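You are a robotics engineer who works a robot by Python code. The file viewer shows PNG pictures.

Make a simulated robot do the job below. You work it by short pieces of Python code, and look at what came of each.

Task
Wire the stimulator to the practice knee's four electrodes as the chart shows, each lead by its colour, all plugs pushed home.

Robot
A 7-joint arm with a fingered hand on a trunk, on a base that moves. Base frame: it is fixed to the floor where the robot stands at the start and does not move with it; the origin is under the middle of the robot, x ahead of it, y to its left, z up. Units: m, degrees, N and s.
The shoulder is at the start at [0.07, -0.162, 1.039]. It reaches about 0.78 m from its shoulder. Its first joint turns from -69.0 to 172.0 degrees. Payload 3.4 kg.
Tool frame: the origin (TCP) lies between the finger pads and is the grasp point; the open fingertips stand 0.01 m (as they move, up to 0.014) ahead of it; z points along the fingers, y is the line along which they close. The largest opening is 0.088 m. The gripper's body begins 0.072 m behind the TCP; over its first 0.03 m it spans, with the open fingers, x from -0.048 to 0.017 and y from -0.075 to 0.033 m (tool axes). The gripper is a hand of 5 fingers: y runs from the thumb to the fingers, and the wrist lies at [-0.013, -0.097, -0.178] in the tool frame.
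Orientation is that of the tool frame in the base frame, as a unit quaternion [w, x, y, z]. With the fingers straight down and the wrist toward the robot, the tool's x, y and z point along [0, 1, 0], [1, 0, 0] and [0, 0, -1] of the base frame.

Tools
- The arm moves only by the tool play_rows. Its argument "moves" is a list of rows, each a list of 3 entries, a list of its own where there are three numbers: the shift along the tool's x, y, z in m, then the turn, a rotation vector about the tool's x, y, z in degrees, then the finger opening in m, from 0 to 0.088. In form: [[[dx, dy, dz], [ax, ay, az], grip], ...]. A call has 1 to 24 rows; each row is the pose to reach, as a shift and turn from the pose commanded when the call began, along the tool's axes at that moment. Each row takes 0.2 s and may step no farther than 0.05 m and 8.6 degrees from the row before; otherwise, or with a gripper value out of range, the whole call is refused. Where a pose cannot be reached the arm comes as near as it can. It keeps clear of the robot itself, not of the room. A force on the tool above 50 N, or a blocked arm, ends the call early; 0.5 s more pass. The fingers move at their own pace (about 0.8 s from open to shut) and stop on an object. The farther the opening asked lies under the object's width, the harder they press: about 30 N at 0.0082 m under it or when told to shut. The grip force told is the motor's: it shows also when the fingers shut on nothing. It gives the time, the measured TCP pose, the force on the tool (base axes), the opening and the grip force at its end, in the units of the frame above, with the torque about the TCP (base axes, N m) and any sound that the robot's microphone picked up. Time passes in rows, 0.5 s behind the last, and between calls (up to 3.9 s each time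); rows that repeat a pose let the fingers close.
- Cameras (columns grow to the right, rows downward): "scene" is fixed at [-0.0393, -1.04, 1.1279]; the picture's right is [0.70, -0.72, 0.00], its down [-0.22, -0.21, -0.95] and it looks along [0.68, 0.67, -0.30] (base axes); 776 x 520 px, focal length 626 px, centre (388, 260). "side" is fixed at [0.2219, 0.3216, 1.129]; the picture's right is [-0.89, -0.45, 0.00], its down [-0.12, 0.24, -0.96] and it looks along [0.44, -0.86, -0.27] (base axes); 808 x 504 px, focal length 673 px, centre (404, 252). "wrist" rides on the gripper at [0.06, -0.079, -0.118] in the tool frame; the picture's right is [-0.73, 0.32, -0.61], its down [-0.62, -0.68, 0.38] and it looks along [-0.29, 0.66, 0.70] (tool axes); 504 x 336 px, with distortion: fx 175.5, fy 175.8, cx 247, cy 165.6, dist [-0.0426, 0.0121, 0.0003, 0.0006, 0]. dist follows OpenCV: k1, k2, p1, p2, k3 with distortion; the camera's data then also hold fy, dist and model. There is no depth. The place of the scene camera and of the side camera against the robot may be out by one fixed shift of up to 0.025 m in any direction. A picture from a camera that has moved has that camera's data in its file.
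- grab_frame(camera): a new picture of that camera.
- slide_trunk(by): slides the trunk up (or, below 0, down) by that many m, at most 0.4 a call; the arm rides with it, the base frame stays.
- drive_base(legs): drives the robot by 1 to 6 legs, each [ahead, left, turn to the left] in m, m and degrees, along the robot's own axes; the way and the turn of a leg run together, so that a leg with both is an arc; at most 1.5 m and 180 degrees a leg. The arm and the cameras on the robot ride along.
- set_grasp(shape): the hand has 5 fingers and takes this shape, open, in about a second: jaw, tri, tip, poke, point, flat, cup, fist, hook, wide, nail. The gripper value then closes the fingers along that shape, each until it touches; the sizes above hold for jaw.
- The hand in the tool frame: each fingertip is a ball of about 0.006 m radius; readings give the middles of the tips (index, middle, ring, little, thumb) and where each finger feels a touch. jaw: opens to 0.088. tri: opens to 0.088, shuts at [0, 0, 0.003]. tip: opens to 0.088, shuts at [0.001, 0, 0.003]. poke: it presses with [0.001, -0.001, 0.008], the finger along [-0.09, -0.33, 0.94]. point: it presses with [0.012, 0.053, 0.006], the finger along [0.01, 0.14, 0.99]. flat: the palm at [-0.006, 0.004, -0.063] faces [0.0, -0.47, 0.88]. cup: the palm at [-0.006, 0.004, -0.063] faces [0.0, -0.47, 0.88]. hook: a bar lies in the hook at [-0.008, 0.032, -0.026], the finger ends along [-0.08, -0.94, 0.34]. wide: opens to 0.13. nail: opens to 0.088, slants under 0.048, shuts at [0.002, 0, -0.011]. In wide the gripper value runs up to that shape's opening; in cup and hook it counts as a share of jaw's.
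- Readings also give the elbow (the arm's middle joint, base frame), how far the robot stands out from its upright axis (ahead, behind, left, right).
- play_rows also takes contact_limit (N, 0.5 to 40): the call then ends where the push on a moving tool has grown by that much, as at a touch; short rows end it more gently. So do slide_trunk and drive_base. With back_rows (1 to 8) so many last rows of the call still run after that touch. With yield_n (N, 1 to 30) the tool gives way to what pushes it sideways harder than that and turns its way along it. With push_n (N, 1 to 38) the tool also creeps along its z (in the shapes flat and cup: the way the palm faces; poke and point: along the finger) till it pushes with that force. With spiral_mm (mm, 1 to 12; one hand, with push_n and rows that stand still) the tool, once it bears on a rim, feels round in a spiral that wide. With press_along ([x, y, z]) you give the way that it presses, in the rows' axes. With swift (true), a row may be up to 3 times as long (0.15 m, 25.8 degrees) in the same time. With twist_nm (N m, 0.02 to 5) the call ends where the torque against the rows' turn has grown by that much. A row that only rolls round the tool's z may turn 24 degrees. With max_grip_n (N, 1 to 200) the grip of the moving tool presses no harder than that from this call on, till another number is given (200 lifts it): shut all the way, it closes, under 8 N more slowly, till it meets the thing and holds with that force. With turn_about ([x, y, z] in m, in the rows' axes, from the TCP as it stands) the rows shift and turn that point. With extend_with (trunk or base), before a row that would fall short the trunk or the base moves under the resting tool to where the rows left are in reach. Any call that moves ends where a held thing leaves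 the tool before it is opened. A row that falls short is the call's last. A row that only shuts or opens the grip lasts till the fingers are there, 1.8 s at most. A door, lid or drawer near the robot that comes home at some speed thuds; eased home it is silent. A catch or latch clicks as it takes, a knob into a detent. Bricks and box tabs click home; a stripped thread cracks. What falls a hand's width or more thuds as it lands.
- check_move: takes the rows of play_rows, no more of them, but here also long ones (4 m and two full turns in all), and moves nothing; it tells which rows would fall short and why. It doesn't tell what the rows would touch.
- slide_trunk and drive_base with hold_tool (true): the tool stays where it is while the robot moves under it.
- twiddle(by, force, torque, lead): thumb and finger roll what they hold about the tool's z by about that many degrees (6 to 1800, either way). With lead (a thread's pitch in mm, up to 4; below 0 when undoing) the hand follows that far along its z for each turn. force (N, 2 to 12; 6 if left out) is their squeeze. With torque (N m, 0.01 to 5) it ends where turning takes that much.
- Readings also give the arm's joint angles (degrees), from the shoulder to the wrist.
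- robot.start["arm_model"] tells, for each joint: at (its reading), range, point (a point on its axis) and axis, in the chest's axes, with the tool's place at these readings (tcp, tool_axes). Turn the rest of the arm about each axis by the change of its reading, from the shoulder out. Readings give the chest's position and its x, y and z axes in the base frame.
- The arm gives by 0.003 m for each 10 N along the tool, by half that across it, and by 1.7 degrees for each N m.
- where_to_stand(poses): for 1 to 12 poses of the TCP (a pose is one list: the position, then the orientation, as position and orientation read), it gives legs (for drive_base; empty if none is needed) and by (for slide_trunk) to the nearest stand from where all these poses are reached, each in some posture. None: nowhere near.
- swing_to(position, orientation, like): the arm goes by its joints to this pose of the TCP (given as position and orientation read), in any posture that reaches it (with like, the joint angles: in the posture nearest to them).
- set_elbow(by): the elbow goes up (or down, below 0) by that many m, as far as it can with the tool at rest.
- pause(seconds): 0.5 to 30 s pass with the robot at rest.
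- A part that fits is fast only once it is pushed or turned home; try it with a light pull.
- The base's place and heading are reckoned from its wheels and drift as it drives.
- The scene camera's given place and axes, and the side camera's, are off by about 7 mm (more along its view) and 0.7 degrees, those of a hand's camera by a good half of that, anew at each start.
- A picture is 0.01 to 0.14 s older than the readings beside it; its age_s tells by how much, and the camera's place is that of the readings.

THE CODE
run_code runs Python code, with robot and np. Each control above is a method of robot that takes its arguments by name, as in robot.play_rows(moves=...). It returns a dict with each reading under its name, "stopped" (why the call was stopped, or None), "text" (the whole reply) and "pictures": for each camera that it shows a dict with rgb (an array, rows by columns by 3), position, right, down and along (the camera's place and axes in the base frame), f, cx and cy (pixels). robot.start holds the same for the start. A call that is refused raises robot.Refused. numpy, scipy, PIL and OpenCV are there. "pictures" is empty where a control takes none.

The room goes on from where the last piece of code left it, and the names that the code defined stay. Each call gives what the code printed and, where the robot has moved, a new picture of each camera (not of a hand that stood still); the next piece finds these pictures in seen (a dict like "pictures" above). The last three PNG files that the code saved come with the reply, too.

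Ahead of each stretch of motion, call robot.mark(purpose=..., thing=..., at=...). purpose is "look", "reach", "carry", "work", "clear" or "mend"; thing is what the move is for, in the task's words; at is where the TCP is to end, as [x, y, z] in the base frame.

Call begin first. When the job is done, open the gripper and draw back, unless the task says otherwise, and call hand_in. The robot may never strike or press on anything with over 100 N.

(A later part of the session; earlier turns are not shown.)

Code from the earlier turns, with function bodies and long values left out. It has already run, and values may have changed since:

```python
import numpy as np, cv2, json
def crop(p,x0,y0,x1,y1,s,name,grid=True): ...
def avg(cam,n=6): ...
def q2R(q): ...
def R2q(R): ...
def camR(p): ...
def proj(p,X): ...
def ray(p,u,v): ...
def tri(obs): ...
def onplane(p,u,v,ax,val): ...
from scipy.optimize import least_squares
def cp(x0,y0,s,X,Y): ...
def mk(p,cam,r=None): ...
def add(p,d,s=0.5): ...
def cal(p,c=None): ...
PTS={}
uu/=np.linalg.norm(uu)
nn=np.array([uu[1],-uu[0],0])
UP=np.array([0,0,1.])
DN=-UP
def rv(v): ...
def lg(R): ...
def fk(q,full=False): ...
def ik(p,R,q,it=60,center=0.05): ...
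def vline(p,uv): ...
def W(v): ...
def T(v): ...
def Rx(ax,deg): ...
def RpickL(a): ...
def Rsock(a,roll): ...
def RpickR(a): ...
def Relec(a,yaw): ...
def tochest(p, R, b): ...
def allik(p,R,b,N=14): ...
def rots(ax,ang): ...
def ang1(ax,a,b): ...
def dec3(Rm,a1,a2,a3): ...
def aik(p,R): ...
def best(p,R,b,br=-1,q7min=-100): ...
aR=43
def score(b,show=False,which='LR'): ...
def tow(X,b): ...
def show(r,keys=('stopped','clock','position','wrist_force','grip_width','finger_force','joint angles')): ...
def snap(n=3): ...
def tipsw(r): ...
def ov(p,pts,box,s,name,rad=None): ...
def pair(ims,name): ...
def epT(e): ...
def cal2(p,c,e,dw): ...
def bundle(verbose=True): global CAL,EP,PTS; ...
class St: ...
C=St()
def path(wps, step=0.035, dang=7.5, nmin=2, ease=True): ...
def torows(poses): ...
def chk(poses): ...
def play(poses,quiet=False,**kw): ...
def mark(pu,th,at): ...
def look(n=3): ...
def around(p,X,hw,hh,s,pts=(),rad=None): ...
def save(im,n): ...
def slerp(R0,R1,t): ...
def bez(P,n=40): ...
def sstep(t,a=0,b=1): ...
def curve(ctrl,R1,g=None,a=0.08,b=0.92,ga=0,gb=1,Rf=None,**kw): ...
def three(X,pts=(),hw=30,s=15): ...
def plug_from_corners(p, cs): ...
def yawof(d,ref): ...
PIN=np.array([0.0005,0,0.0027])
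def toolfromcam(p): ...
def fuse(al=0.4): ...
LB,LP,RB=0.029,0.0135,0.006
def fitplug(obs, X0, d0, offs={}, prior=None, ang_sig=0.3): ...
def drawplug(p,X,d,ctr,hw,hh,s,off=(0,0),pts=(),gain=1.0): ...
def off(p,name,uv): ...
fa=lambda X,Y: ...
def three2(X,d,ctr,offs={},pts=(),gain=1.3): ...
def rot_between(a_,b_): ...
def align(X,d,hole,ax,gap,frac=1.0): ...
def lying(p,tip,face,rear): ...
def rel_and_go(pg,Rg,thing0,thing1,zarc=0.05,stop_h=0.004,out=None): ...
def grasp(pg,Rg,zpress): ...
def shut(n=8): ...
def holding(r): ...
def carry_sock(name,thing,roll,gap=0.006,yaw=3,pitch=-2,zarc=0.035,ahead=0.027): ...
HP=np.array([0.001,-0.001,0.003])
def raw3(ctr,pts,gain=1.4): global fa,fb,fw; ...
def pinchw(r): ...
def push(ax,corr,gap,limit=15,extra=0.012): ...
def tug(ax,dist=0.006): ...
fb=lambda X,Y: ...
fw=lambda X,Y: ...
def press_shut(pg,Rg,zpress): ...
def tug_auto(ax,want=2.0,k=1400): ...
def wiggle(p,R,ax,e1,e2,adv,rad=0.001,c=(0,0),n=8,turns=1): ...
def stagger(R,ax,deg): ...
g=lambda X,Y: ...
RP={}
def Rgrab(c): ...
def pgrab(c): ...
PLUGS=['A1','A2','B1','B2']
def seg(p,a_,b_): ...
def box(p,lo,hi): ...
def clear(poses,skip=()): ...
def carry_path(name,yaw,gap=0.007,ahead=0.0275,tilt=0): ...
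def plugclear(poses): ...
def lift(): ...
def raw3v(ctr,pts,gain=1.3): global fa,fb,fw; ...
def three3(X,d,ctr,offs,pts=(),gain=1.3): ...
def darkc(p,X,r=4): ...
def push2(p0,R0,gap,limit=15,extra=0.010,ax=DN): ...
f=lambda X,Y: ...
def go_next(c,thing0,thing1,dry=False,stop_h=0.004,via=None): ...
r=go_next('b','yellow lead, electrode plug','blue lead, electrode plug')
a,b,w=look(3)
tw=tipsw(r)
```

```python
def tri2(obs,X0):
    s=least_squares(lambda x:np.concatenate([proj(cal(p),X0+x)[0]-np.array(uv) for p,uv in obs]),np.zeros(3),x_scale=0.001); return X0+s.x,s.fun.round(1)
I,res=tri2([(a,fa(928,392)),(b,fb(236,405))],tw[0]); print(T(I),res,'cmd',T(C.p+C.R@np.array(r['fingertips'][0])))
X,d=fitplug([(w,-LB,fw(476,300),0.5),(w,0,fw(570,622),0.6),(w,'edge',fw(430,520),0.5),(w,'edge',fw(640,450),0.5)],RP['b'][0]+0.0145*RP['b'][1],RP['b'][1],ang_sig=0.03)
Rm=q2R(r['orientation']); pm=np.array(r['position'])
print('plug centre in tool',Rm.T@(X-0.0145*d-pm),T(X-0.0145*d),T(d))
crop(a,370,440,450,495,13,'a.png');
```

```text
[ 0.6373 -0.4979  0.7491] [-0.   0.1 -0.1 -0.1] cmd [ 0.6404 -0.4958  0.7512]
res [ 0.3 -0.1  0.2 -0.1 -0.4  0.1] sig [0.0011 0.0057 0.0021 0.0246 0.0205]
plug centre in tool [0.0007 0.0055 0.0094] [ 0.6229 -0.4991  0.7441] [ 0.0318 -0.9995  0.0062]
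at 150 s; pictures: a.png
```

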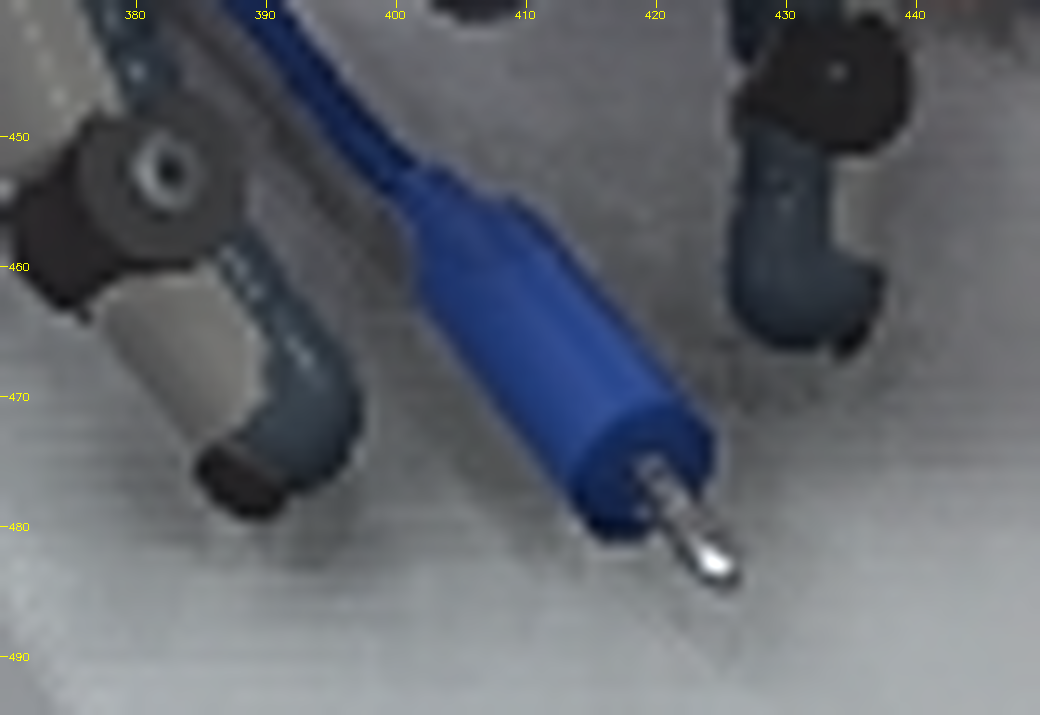

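```python
Rg=Rgrab('b'); pg=pgrab('b')+0.0025*nn+0.001*uu
mark('reach','blue lead, electrode plug',pg)
r=press_shut(pg,Rg,0.7483)
a,b,w=look(2); raw3v(RP['b'][0],[RP['b'][0]],gain=1.2); crop(a,385,440,445,495,17,'c.png');
```

```text
t 151.2 stop None pos [ 0.6197 -0.4937  0.7497] err [-0.0006  0.0005  0.0014] [ 0.14 -0.31  0.03] F [-0.4  0.8  2.2] w 0.0271 gf 0.0 q [-46.1, 7.6, 55.5, 94.4, -1.9, -29.5, -1.6]
t 152.0 stop None pos [ 0.6202 -0.4929  0.7494] err [-0.0001  0.0013  0.0011] [ 0.25 -0.34  0.14] F [ 0.9 -0.3  4.7] w 0.0089 gf 0.0 q [-46.1, 7.7, 55.6, 94.5, -1.8, -29.6, -1.6]
[-0.0004, 0.0124, 0.0038] [0.0007, -0.0128, 0.0028] [[0.0014, 0.0155, 0.011], None, None, None, [0.0016, -0.0142, 0.0108]]
wrist box (208, 175) s 17
side box (598, 304) s 22
scene box (393, 445) s 24
at 152 s; pictures: scene, wrist, side, a.png, b.png, c.png
```

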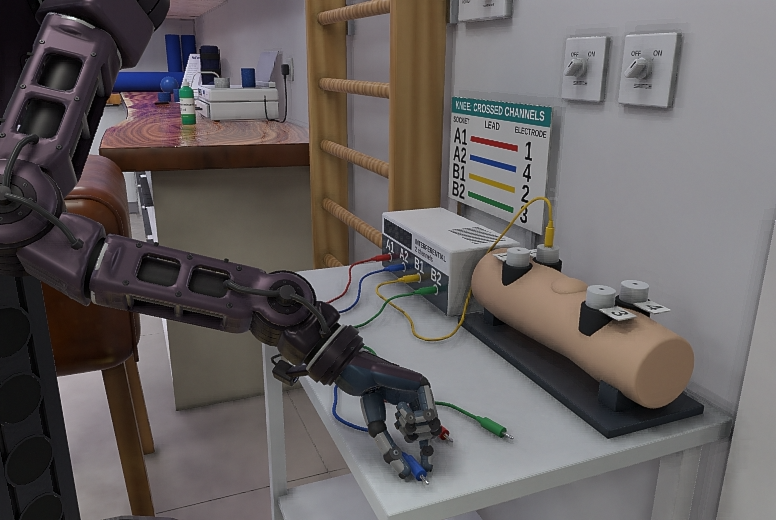

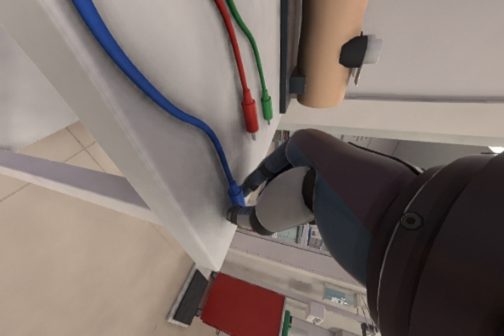

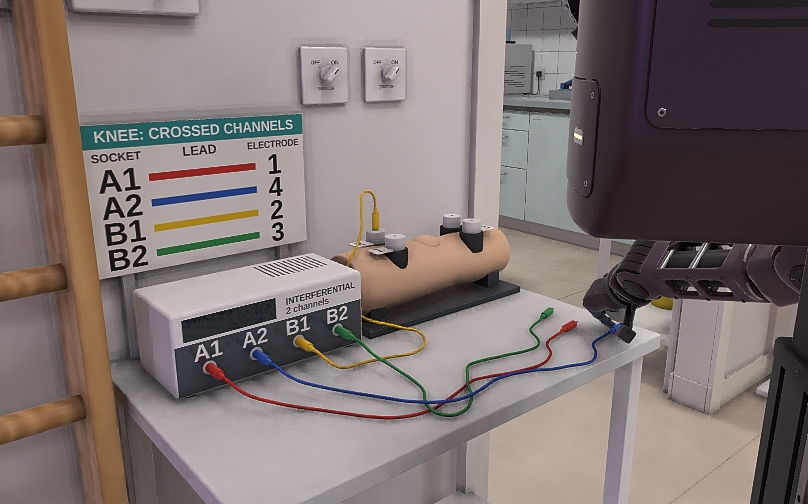

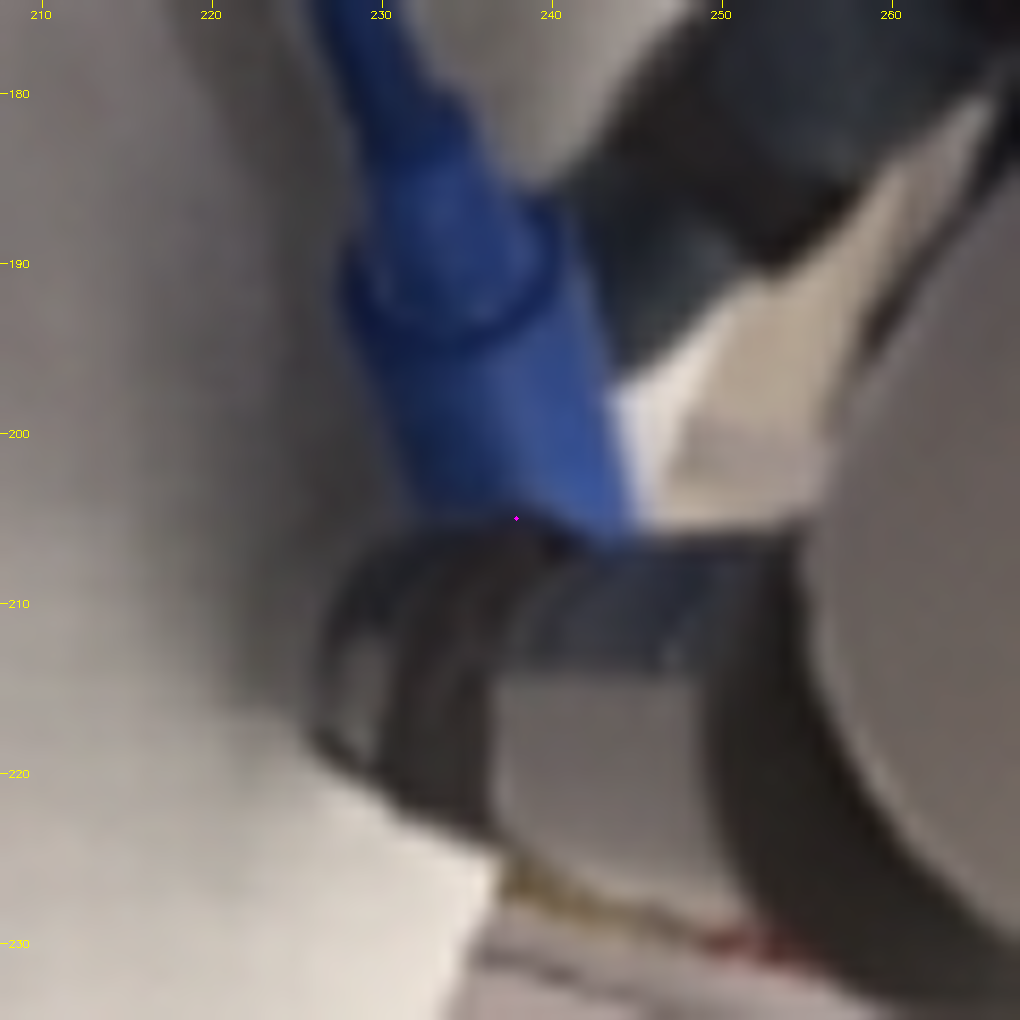

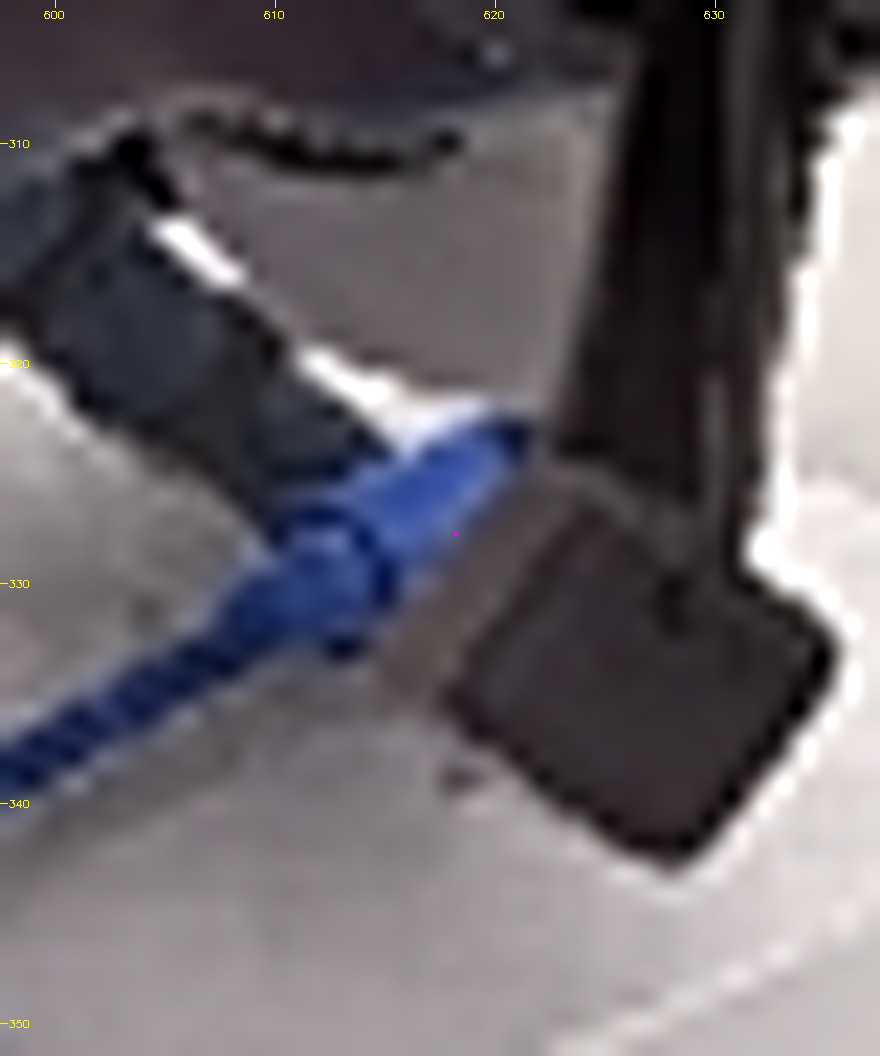

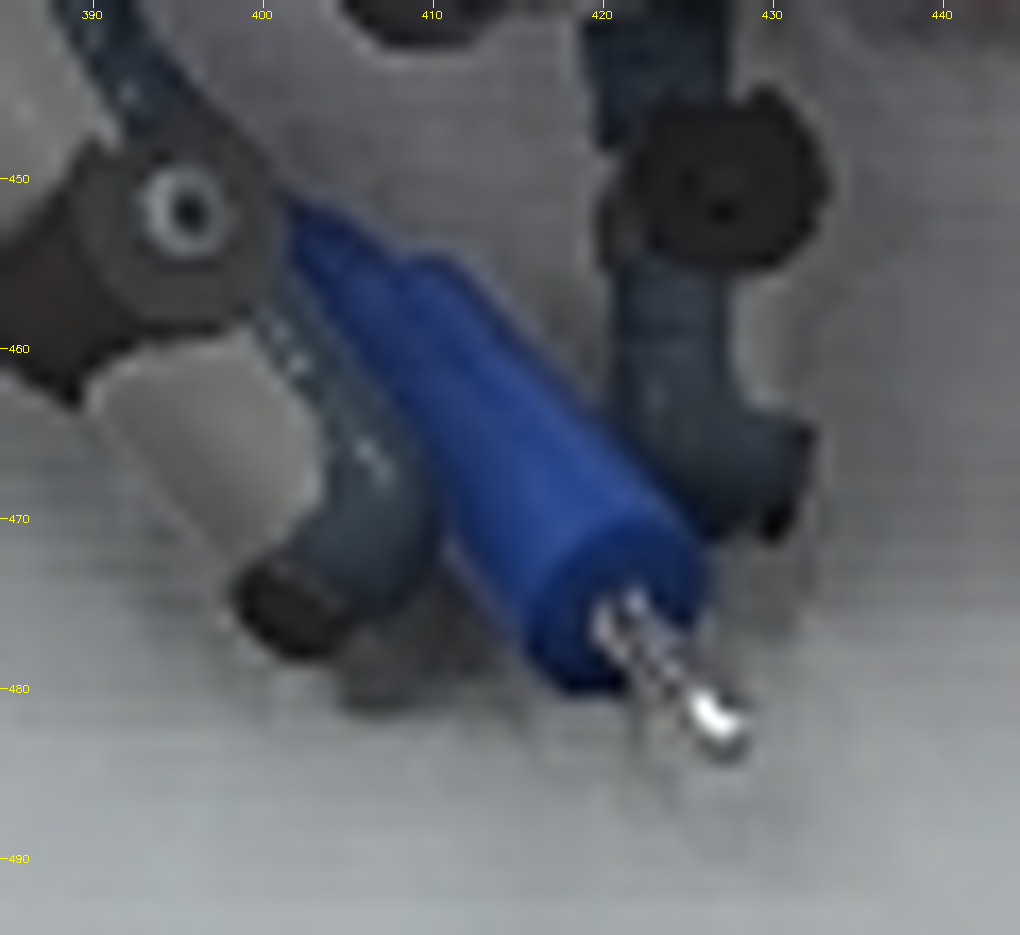

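```python
Cp=C.p.copy()
for yaw in(-30,-38,-50):
    C.p=Cp+0.02*UP
    s2,ph,Re=carry_path('E4',yaw,gap=0.006); C.p=Cp
    print(yaw); clear(s2+[(ph-0.022*UP,Re,0)]); plugclear(s2); t=chk(s2+[(ph-0.022*UP,Re,0)])
    print(best(ph-0.02*UP,Re,(0.2044,-0.1314,18.1,1.20)) if False else '')
```

```text
-30
{'knee': (0.0205, 16, 9), 'E3': (0.0134, 16, 3), 'E4': (0.0056, 16, 1)}
0.236 0.229 0.219 0.206 0.19 0.171 0.152 0.127 0.1 0.075 0.053 0.041 0.036 0.031 0.016 0.006 
17 would fall short: row 16, 17 (row 16: the arm is stretched; short by 0.007 m and 0.0 degrees; the last pose is in reach with the trunk moved by -0.05 m; with extend_with the robot looks for a place from which the rows are in reach)
fingertips at the last pose, as now bent (base frame): [[0.69, -0.783, 0.888], [0.651, -0.793, 0.913], [0.638, -0.799, 0.907], [0.629, -0.805, 0.904], [0.676, -0.765, 0.889]]

-38
{'knee': (0.0199, 17, 6), 'E3': (0.014, 17, 3), 'E4': (0.0056, 17, 1)}
0.237 0.23 0.221 0.209 0.195 0.179 0.161 0.142 0.116 0.091 0.068 0.049 0.039 0.036 0.03 0.015 0.006 
18 every row is in reach
fingertips at the last pose, as now bent (base frame): [[0.689, -0.784, 0.888], [0.649, -0.789, 0.913], [0.635, -0.793, 0.907], [0.625, -0.797, 0.904], [0.677, -0.764, 0.889]]

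-50
{'knee': (0.0188, 17, 6), 'E3': (0.0161, 17, 3), 'E4': (0.0056, 17, 1)}
0.236 0.23 0.222 0.21 0.196 0.18 0.162 0.143 0.117 0.092 0.069 0.05 0.04 0.036 0.031 0.016 0.006 
18 every row is in reach
fingertips at the last pose, as now bent (base frame): [[0.687, -0.785, 0.888], [0.646, -0.781, 0.913], [0.632, -0.783, 0.907], [0.621, -0.785, 0.904], [0.679, -0.764, 0.889]]

at 152 s; pictures: scene, wrist, side
```

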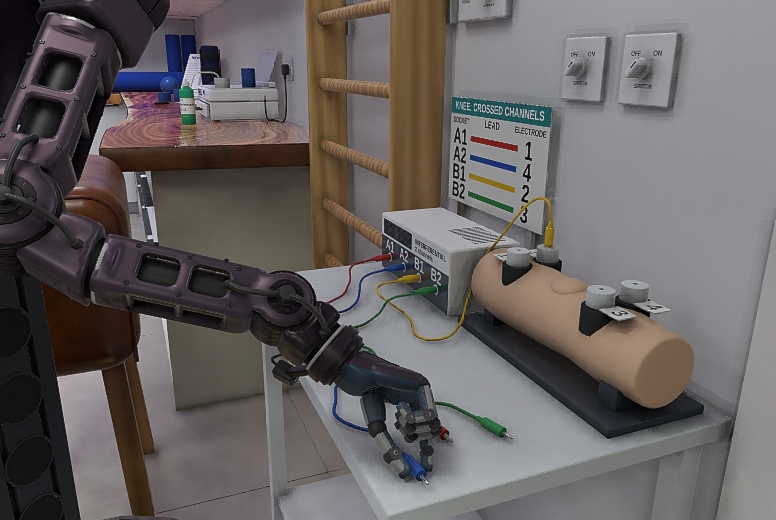

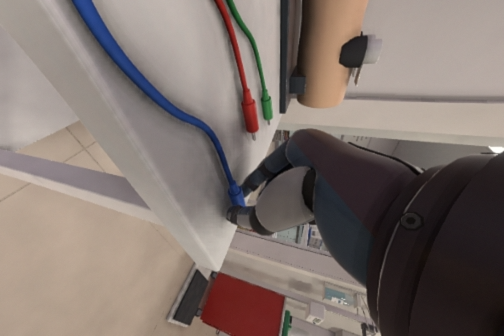

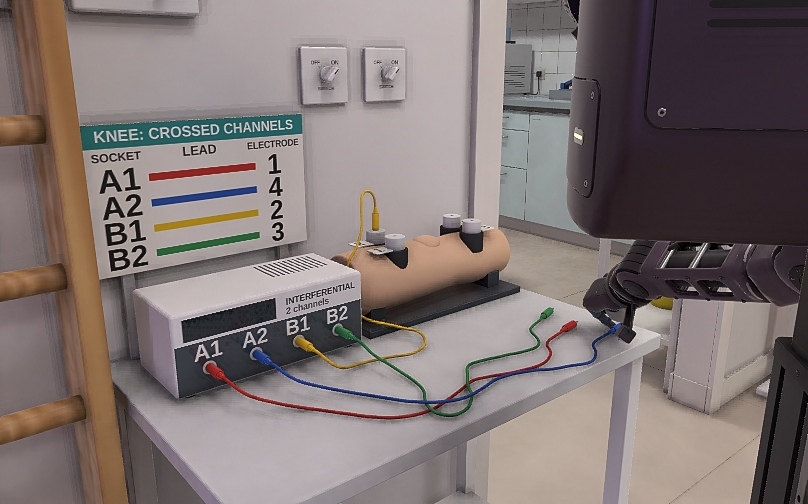

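```python
def lift_carry(name,thing,yaw,gap=0.006):
    Re=Relec(aR,yaw); mark('carry',thing,PTS[name]+UP*(0.0275+gap)-Re@HP)
    r=lift(); tt=r['touch']
    if holding(r) and abs(tt[0][2]-tt[4][2])<0.003 and abs(tt[0][0]-tt[4][0])<0.003:
        s2,ph,Re=carry_path(name,yaw,gap=gap)
        r=play(s2,max_grip_n=24); print(r['fingertips'][0],r['fingertips'][4],r.get('touch')); fuse(0.3)
    return r
r=lift_carry('E4','blue lead, electrode plug',-50)
a,b,w=look(4)
raw3v(PTS['E4']+0.018*UP,[PTS['E4'],PTS['E3'],pinchw(C.r)])
```

```text
t 153.1 stop None pos [ 0.6194 -0.493   0.7692] err [-0.0009  0.0012  0.0009] [ 0.23 -0.25 -0.07] F [-0.2  0.9 -0.6] w 0.0049 gf 4.3 q [-48.7, 7.8, 56.0, 98.8, 0.3, -32.6, -1.4]
[0.001, 0.0088, 0.0044] [-0.0002, -0.0111, 0.0026] [[0.0, 0.0056, 0.0041], None, None, None, [0.0001, -0.006, 0.0032]]
t 157.2 stop None pos [ 0.9315 -0.4397  0.9131] err [-0.0009 -0.      0.0001] [-0.04 -0.05 -0.24] F [ 0.2  0.5 -0.1] w 0.0045 gf 11.1 q [-10.2, 46.1, 71.0, 58.7, 50.7, -48.3, 28.5]
[0.001, 0.0088, 0.0044] [0.0033, -0.0107, 0.002] [[0.0009, 0.0062, 0.0042], None, None, None, [0.0028, -0.0061, 0.0026]]
wrist box (209, 182) s 17
side box (431, 181) s 22
scene box (617, 247) s 24
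at 160 s; pictures: scene, wrist, side, a.png, b.png, c.png
```

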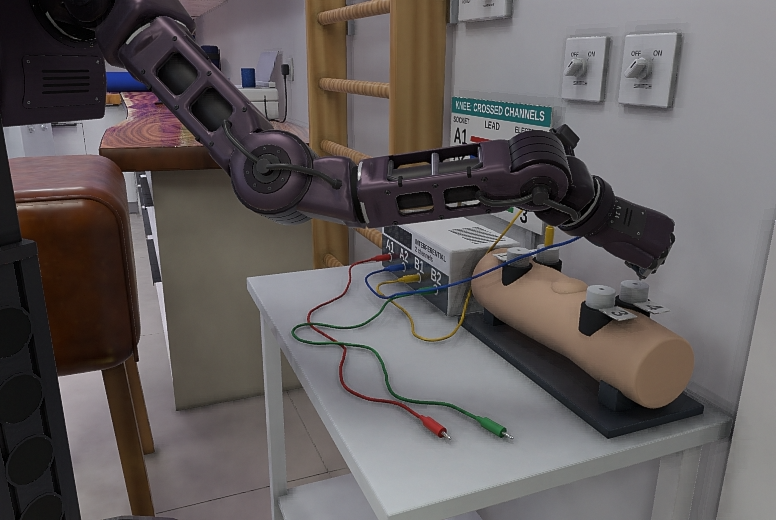

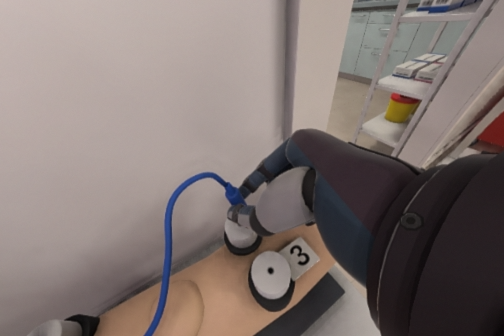

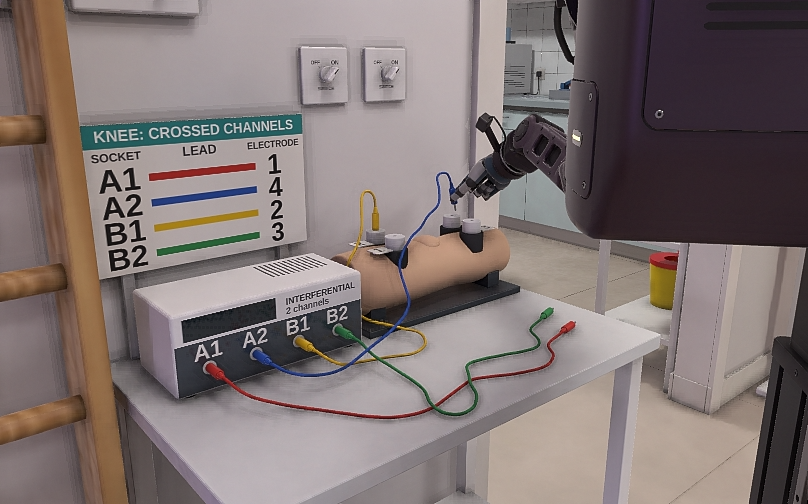

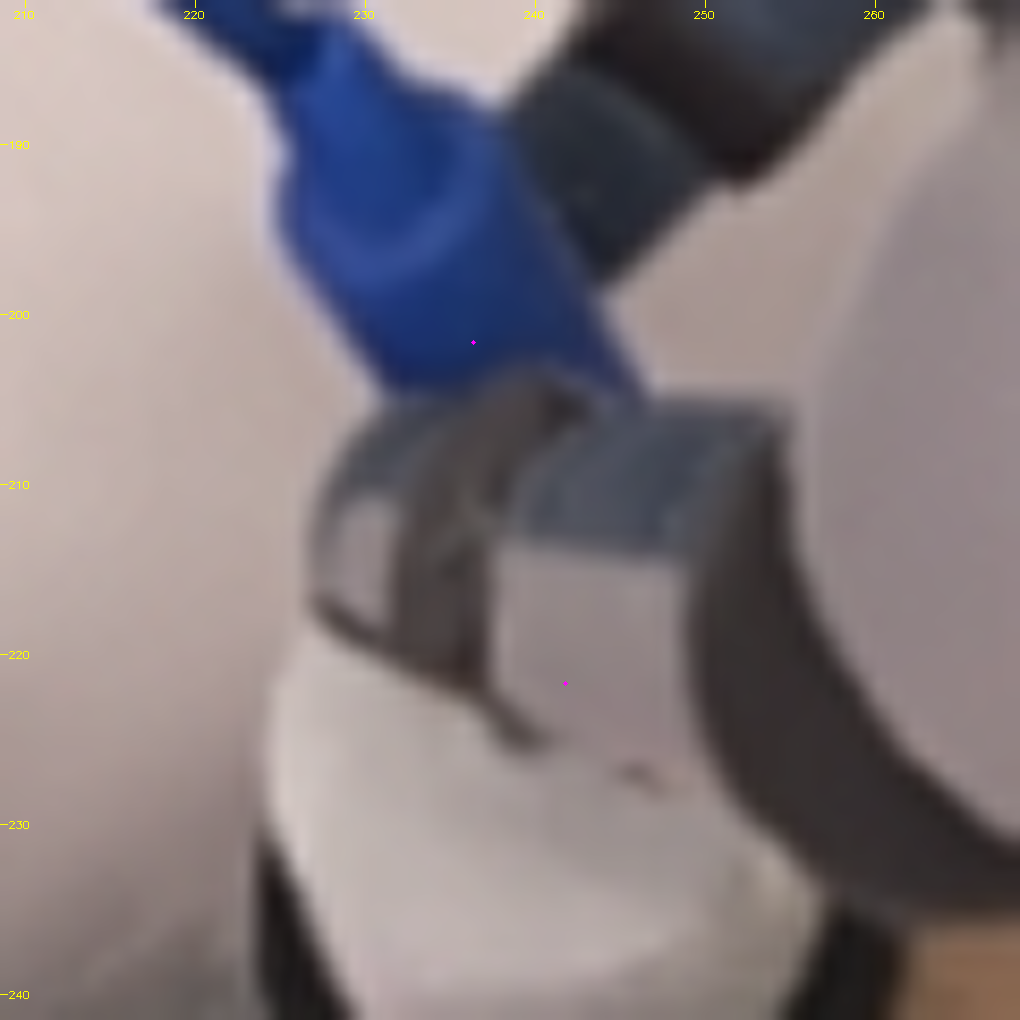

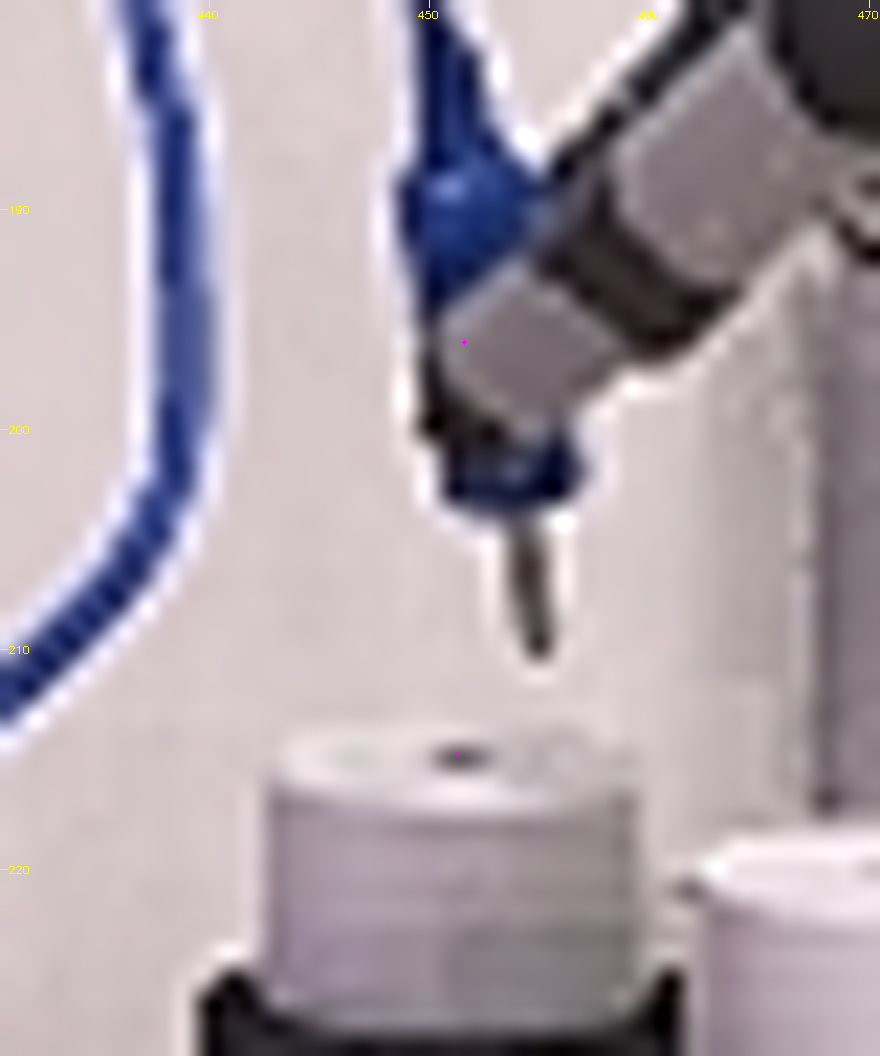

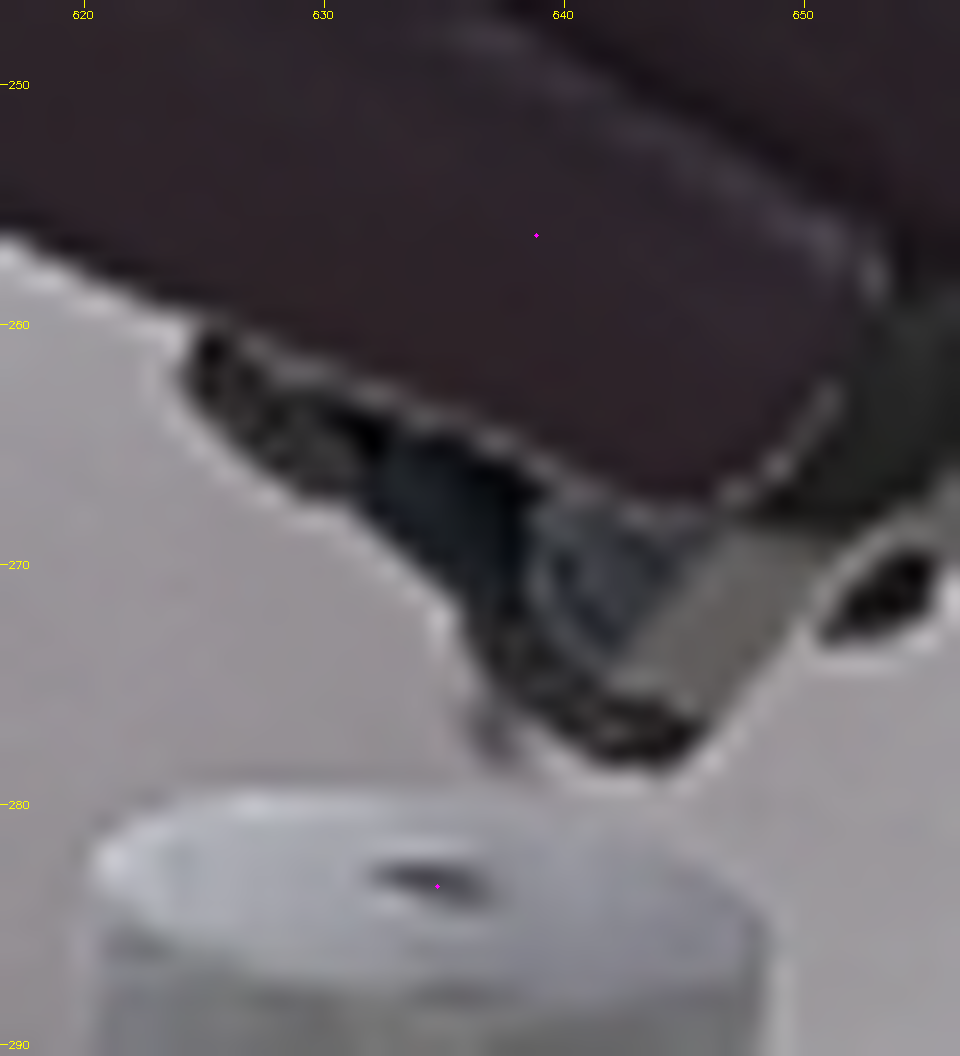

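```python
offs={'wrist':off(w,'E3',darkc(w,PTS['E3'])),'side':off(b,'E4',fb(459,758)),'scene':off(a,'E4',fa(433,881))}; print(offs)
obs=[(b,LP,fb(541,662),0.3),(b,0,fb(514,490),0.4),(b,'line',fb(441,40),0.4),(b,-LB,fb(468,188),0.5),
     (a,LP,fa(497,774),0.5),(a,'line',fa(486,722),0.5),
     (w,-LB,fw(388,187),0.7),(w,'edge',fw(300,277),0.6),(w,'edge',fw(378,385),0.6),(w,'edge',fw(528,175),0.6),(w,'edge',fw(645,390),0.6)]
X,d=fitplug(obs,PTS['E4']+0.021*UP,DN,offs)
print('tip-hole',T(X+LP*d-PTS['E4']),'d',T(d),np.degrees(np.arccos(-d[2])),'pinch-face',T(pinchw(C.r)-X))
print('tool frame', C.R.T@(X-C.p), C.R.T@d)
three3(X,d,PTS['E4']+0.025*UP,offs)
```

```text
{'wrist': array([-1.9344,  2.8129]), 'side': array([0.0902, 0.1904]), 'scene': array([-0.1543, -0.2109])}
res [ 0.6  0.2  0.7  1.4  0.9 -0.2 -3.2 -0.3  0.9  1.2  0.1 -0.7 -0.1 -1.3  0.1  1.3] sig [0.0003 0.0003 0.0003 0.0186 0.0132]
tip-hole [-0.0033 -0.0063  0.0075] d [-0.1152 -0.1258 -0.9854] 9.818075305562102 pinch-face [0.0022 0.0043 0.0131]
tool frame [-0.0111  0.0016  0.0087] [-0.836   0.0222  0.5483]
wrist box (206, 172) s 14
side box (432, 175) s 20
scene box (617, 240) s 20
at 160 s; pictures: a.png, b.png, c.png
```

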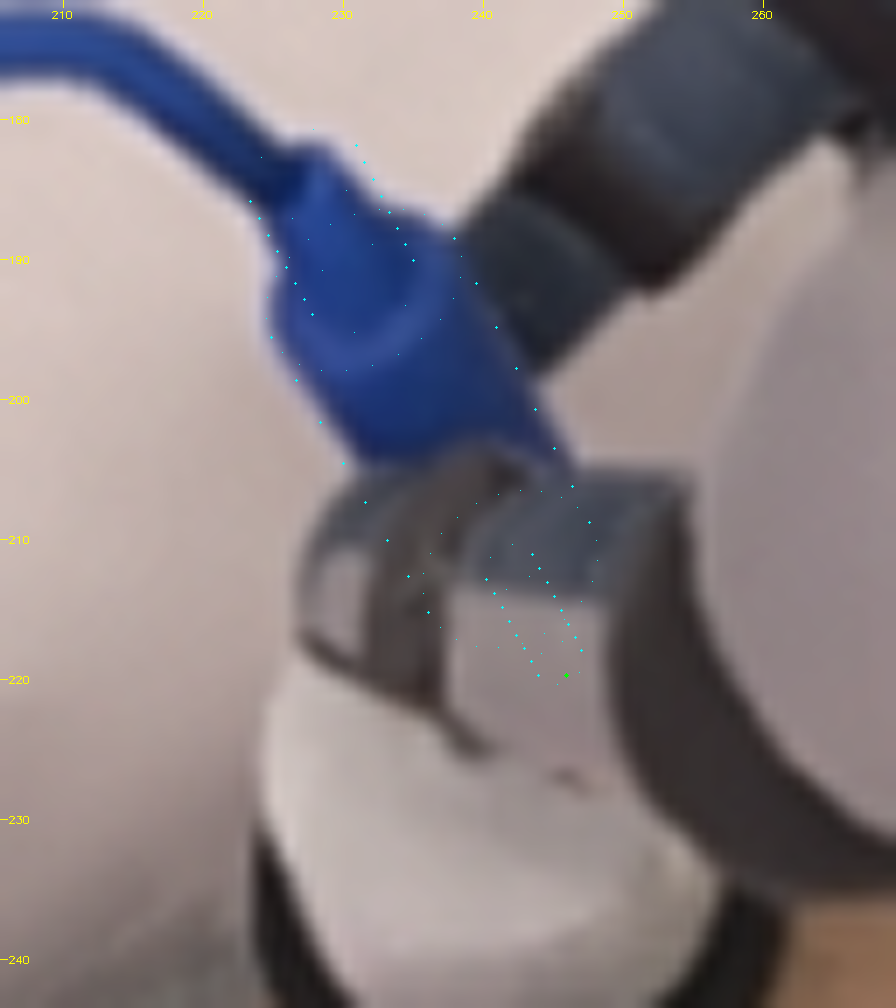

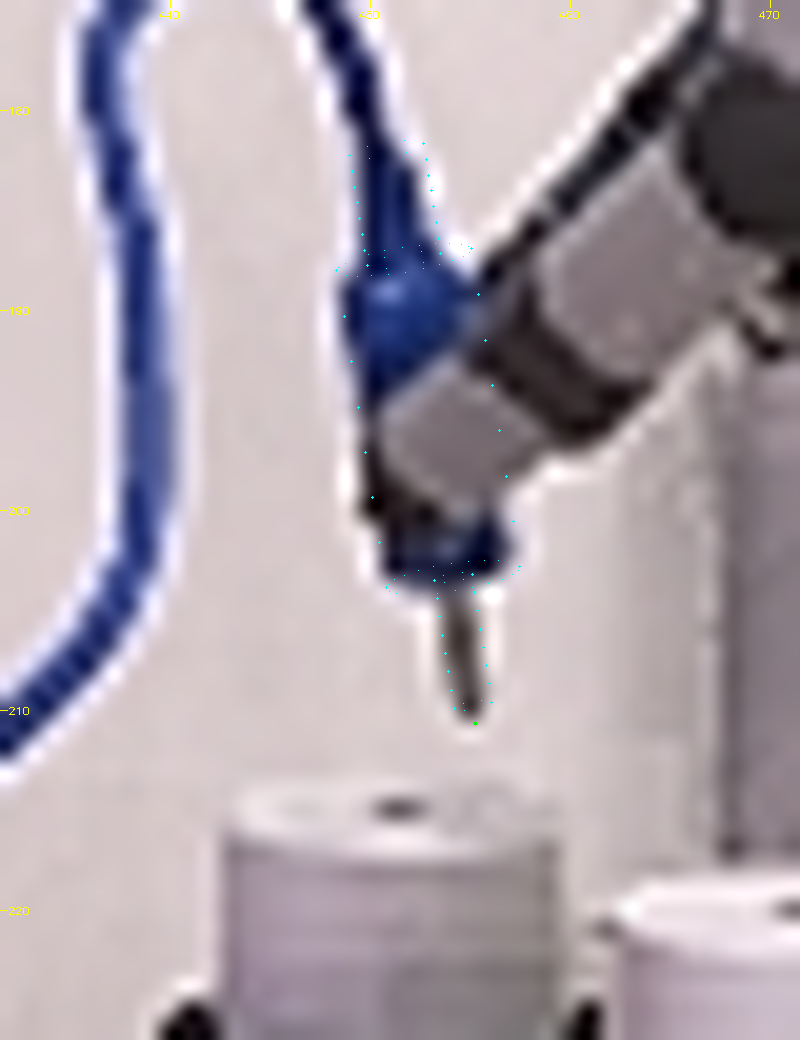

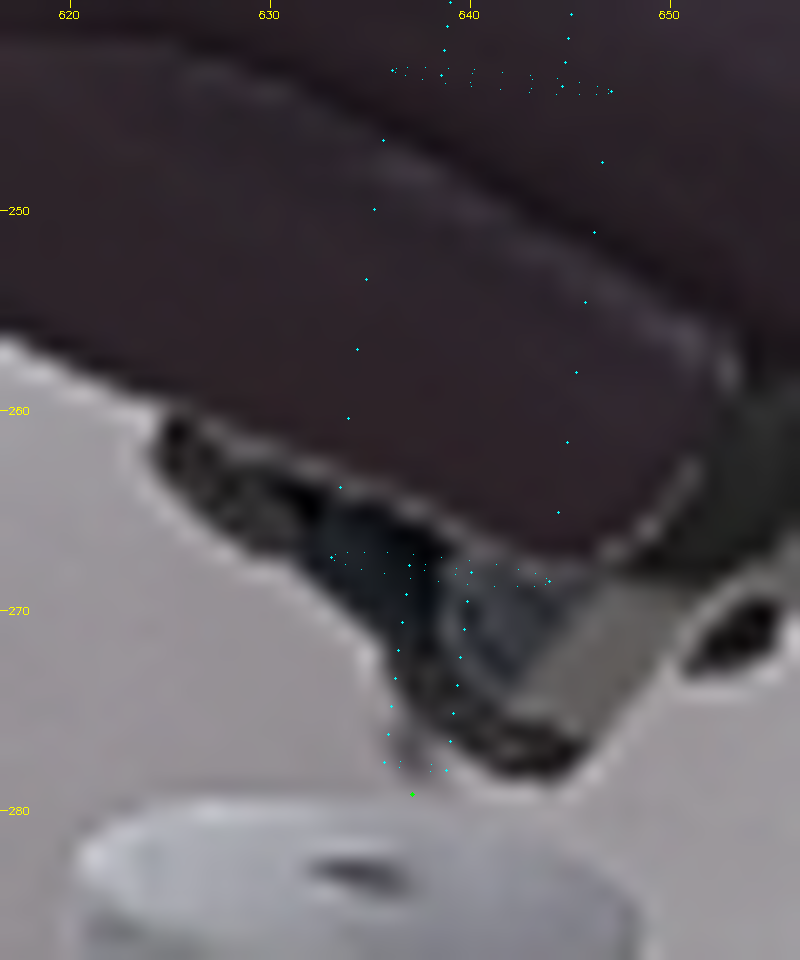

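```python
p1,R1=align(X,d,PTS['E4'],DN,0.0025)
print(T(p1-C.p)); m=clear([(p1,R1,0),(p1-0.018*UP,R1,0)]); t=chk([(p1,R1,0),(p1-0.025*UP,R1,0)])
if m>0.003 and t.startswith('every'):
    mark('carry','blue lead, electrode plug',p1)
    r=play(path([(p1,R1,0.0)],nmin=3,ease=False)); print(r['fingertips'][0],r['fingertips'][4],r.get('touch'))
    a,b,w=look(4)
    raw3v(PTS['E4']+0.014*UP,[PTS['E4']])
```

```text
[ 0.0001  0.0028 -0.0048]
{'knee': (0.009, 1, 6), 'E3': (0.0146, 1, 3), 'E4': (0.0057, 1, 0)}
2 every row is in reach
fingertips at the last pose, as now bent (base frame): [[0.687, -0.78, 0.882], [0.637, -0.784, 0.905], [0.625, -0.786, 0.896], [0.616, -0.787, 0.89], [0.679, -0.762, 0.882]]
t 161.6 stop None pos [ 0.9307 -0.437   0.9083] err [-0.0014 -0.0001  0.0001] [-0.04  0.1  -0.04] F [-0.1  0.2  0.2] w 0.0048 gf 9.9 q [-7.6, 44.1, 74.9, 54.5, 61.3, -46.0, 19.5]
[0.001, 0.0088, 0.0044] [0.0018, -0.0099, 0.0024] [[0.001, 0.0063, 0.0033], None, None, None, [0.0011, -0.0063, 0.0028]]
wrist box (215, 179) s 17
side box (431, 183) s 22
scene box (616, 250) s 24
at 163 s; pictures: scene, wrist, side, a.png, b.png, c.png
```

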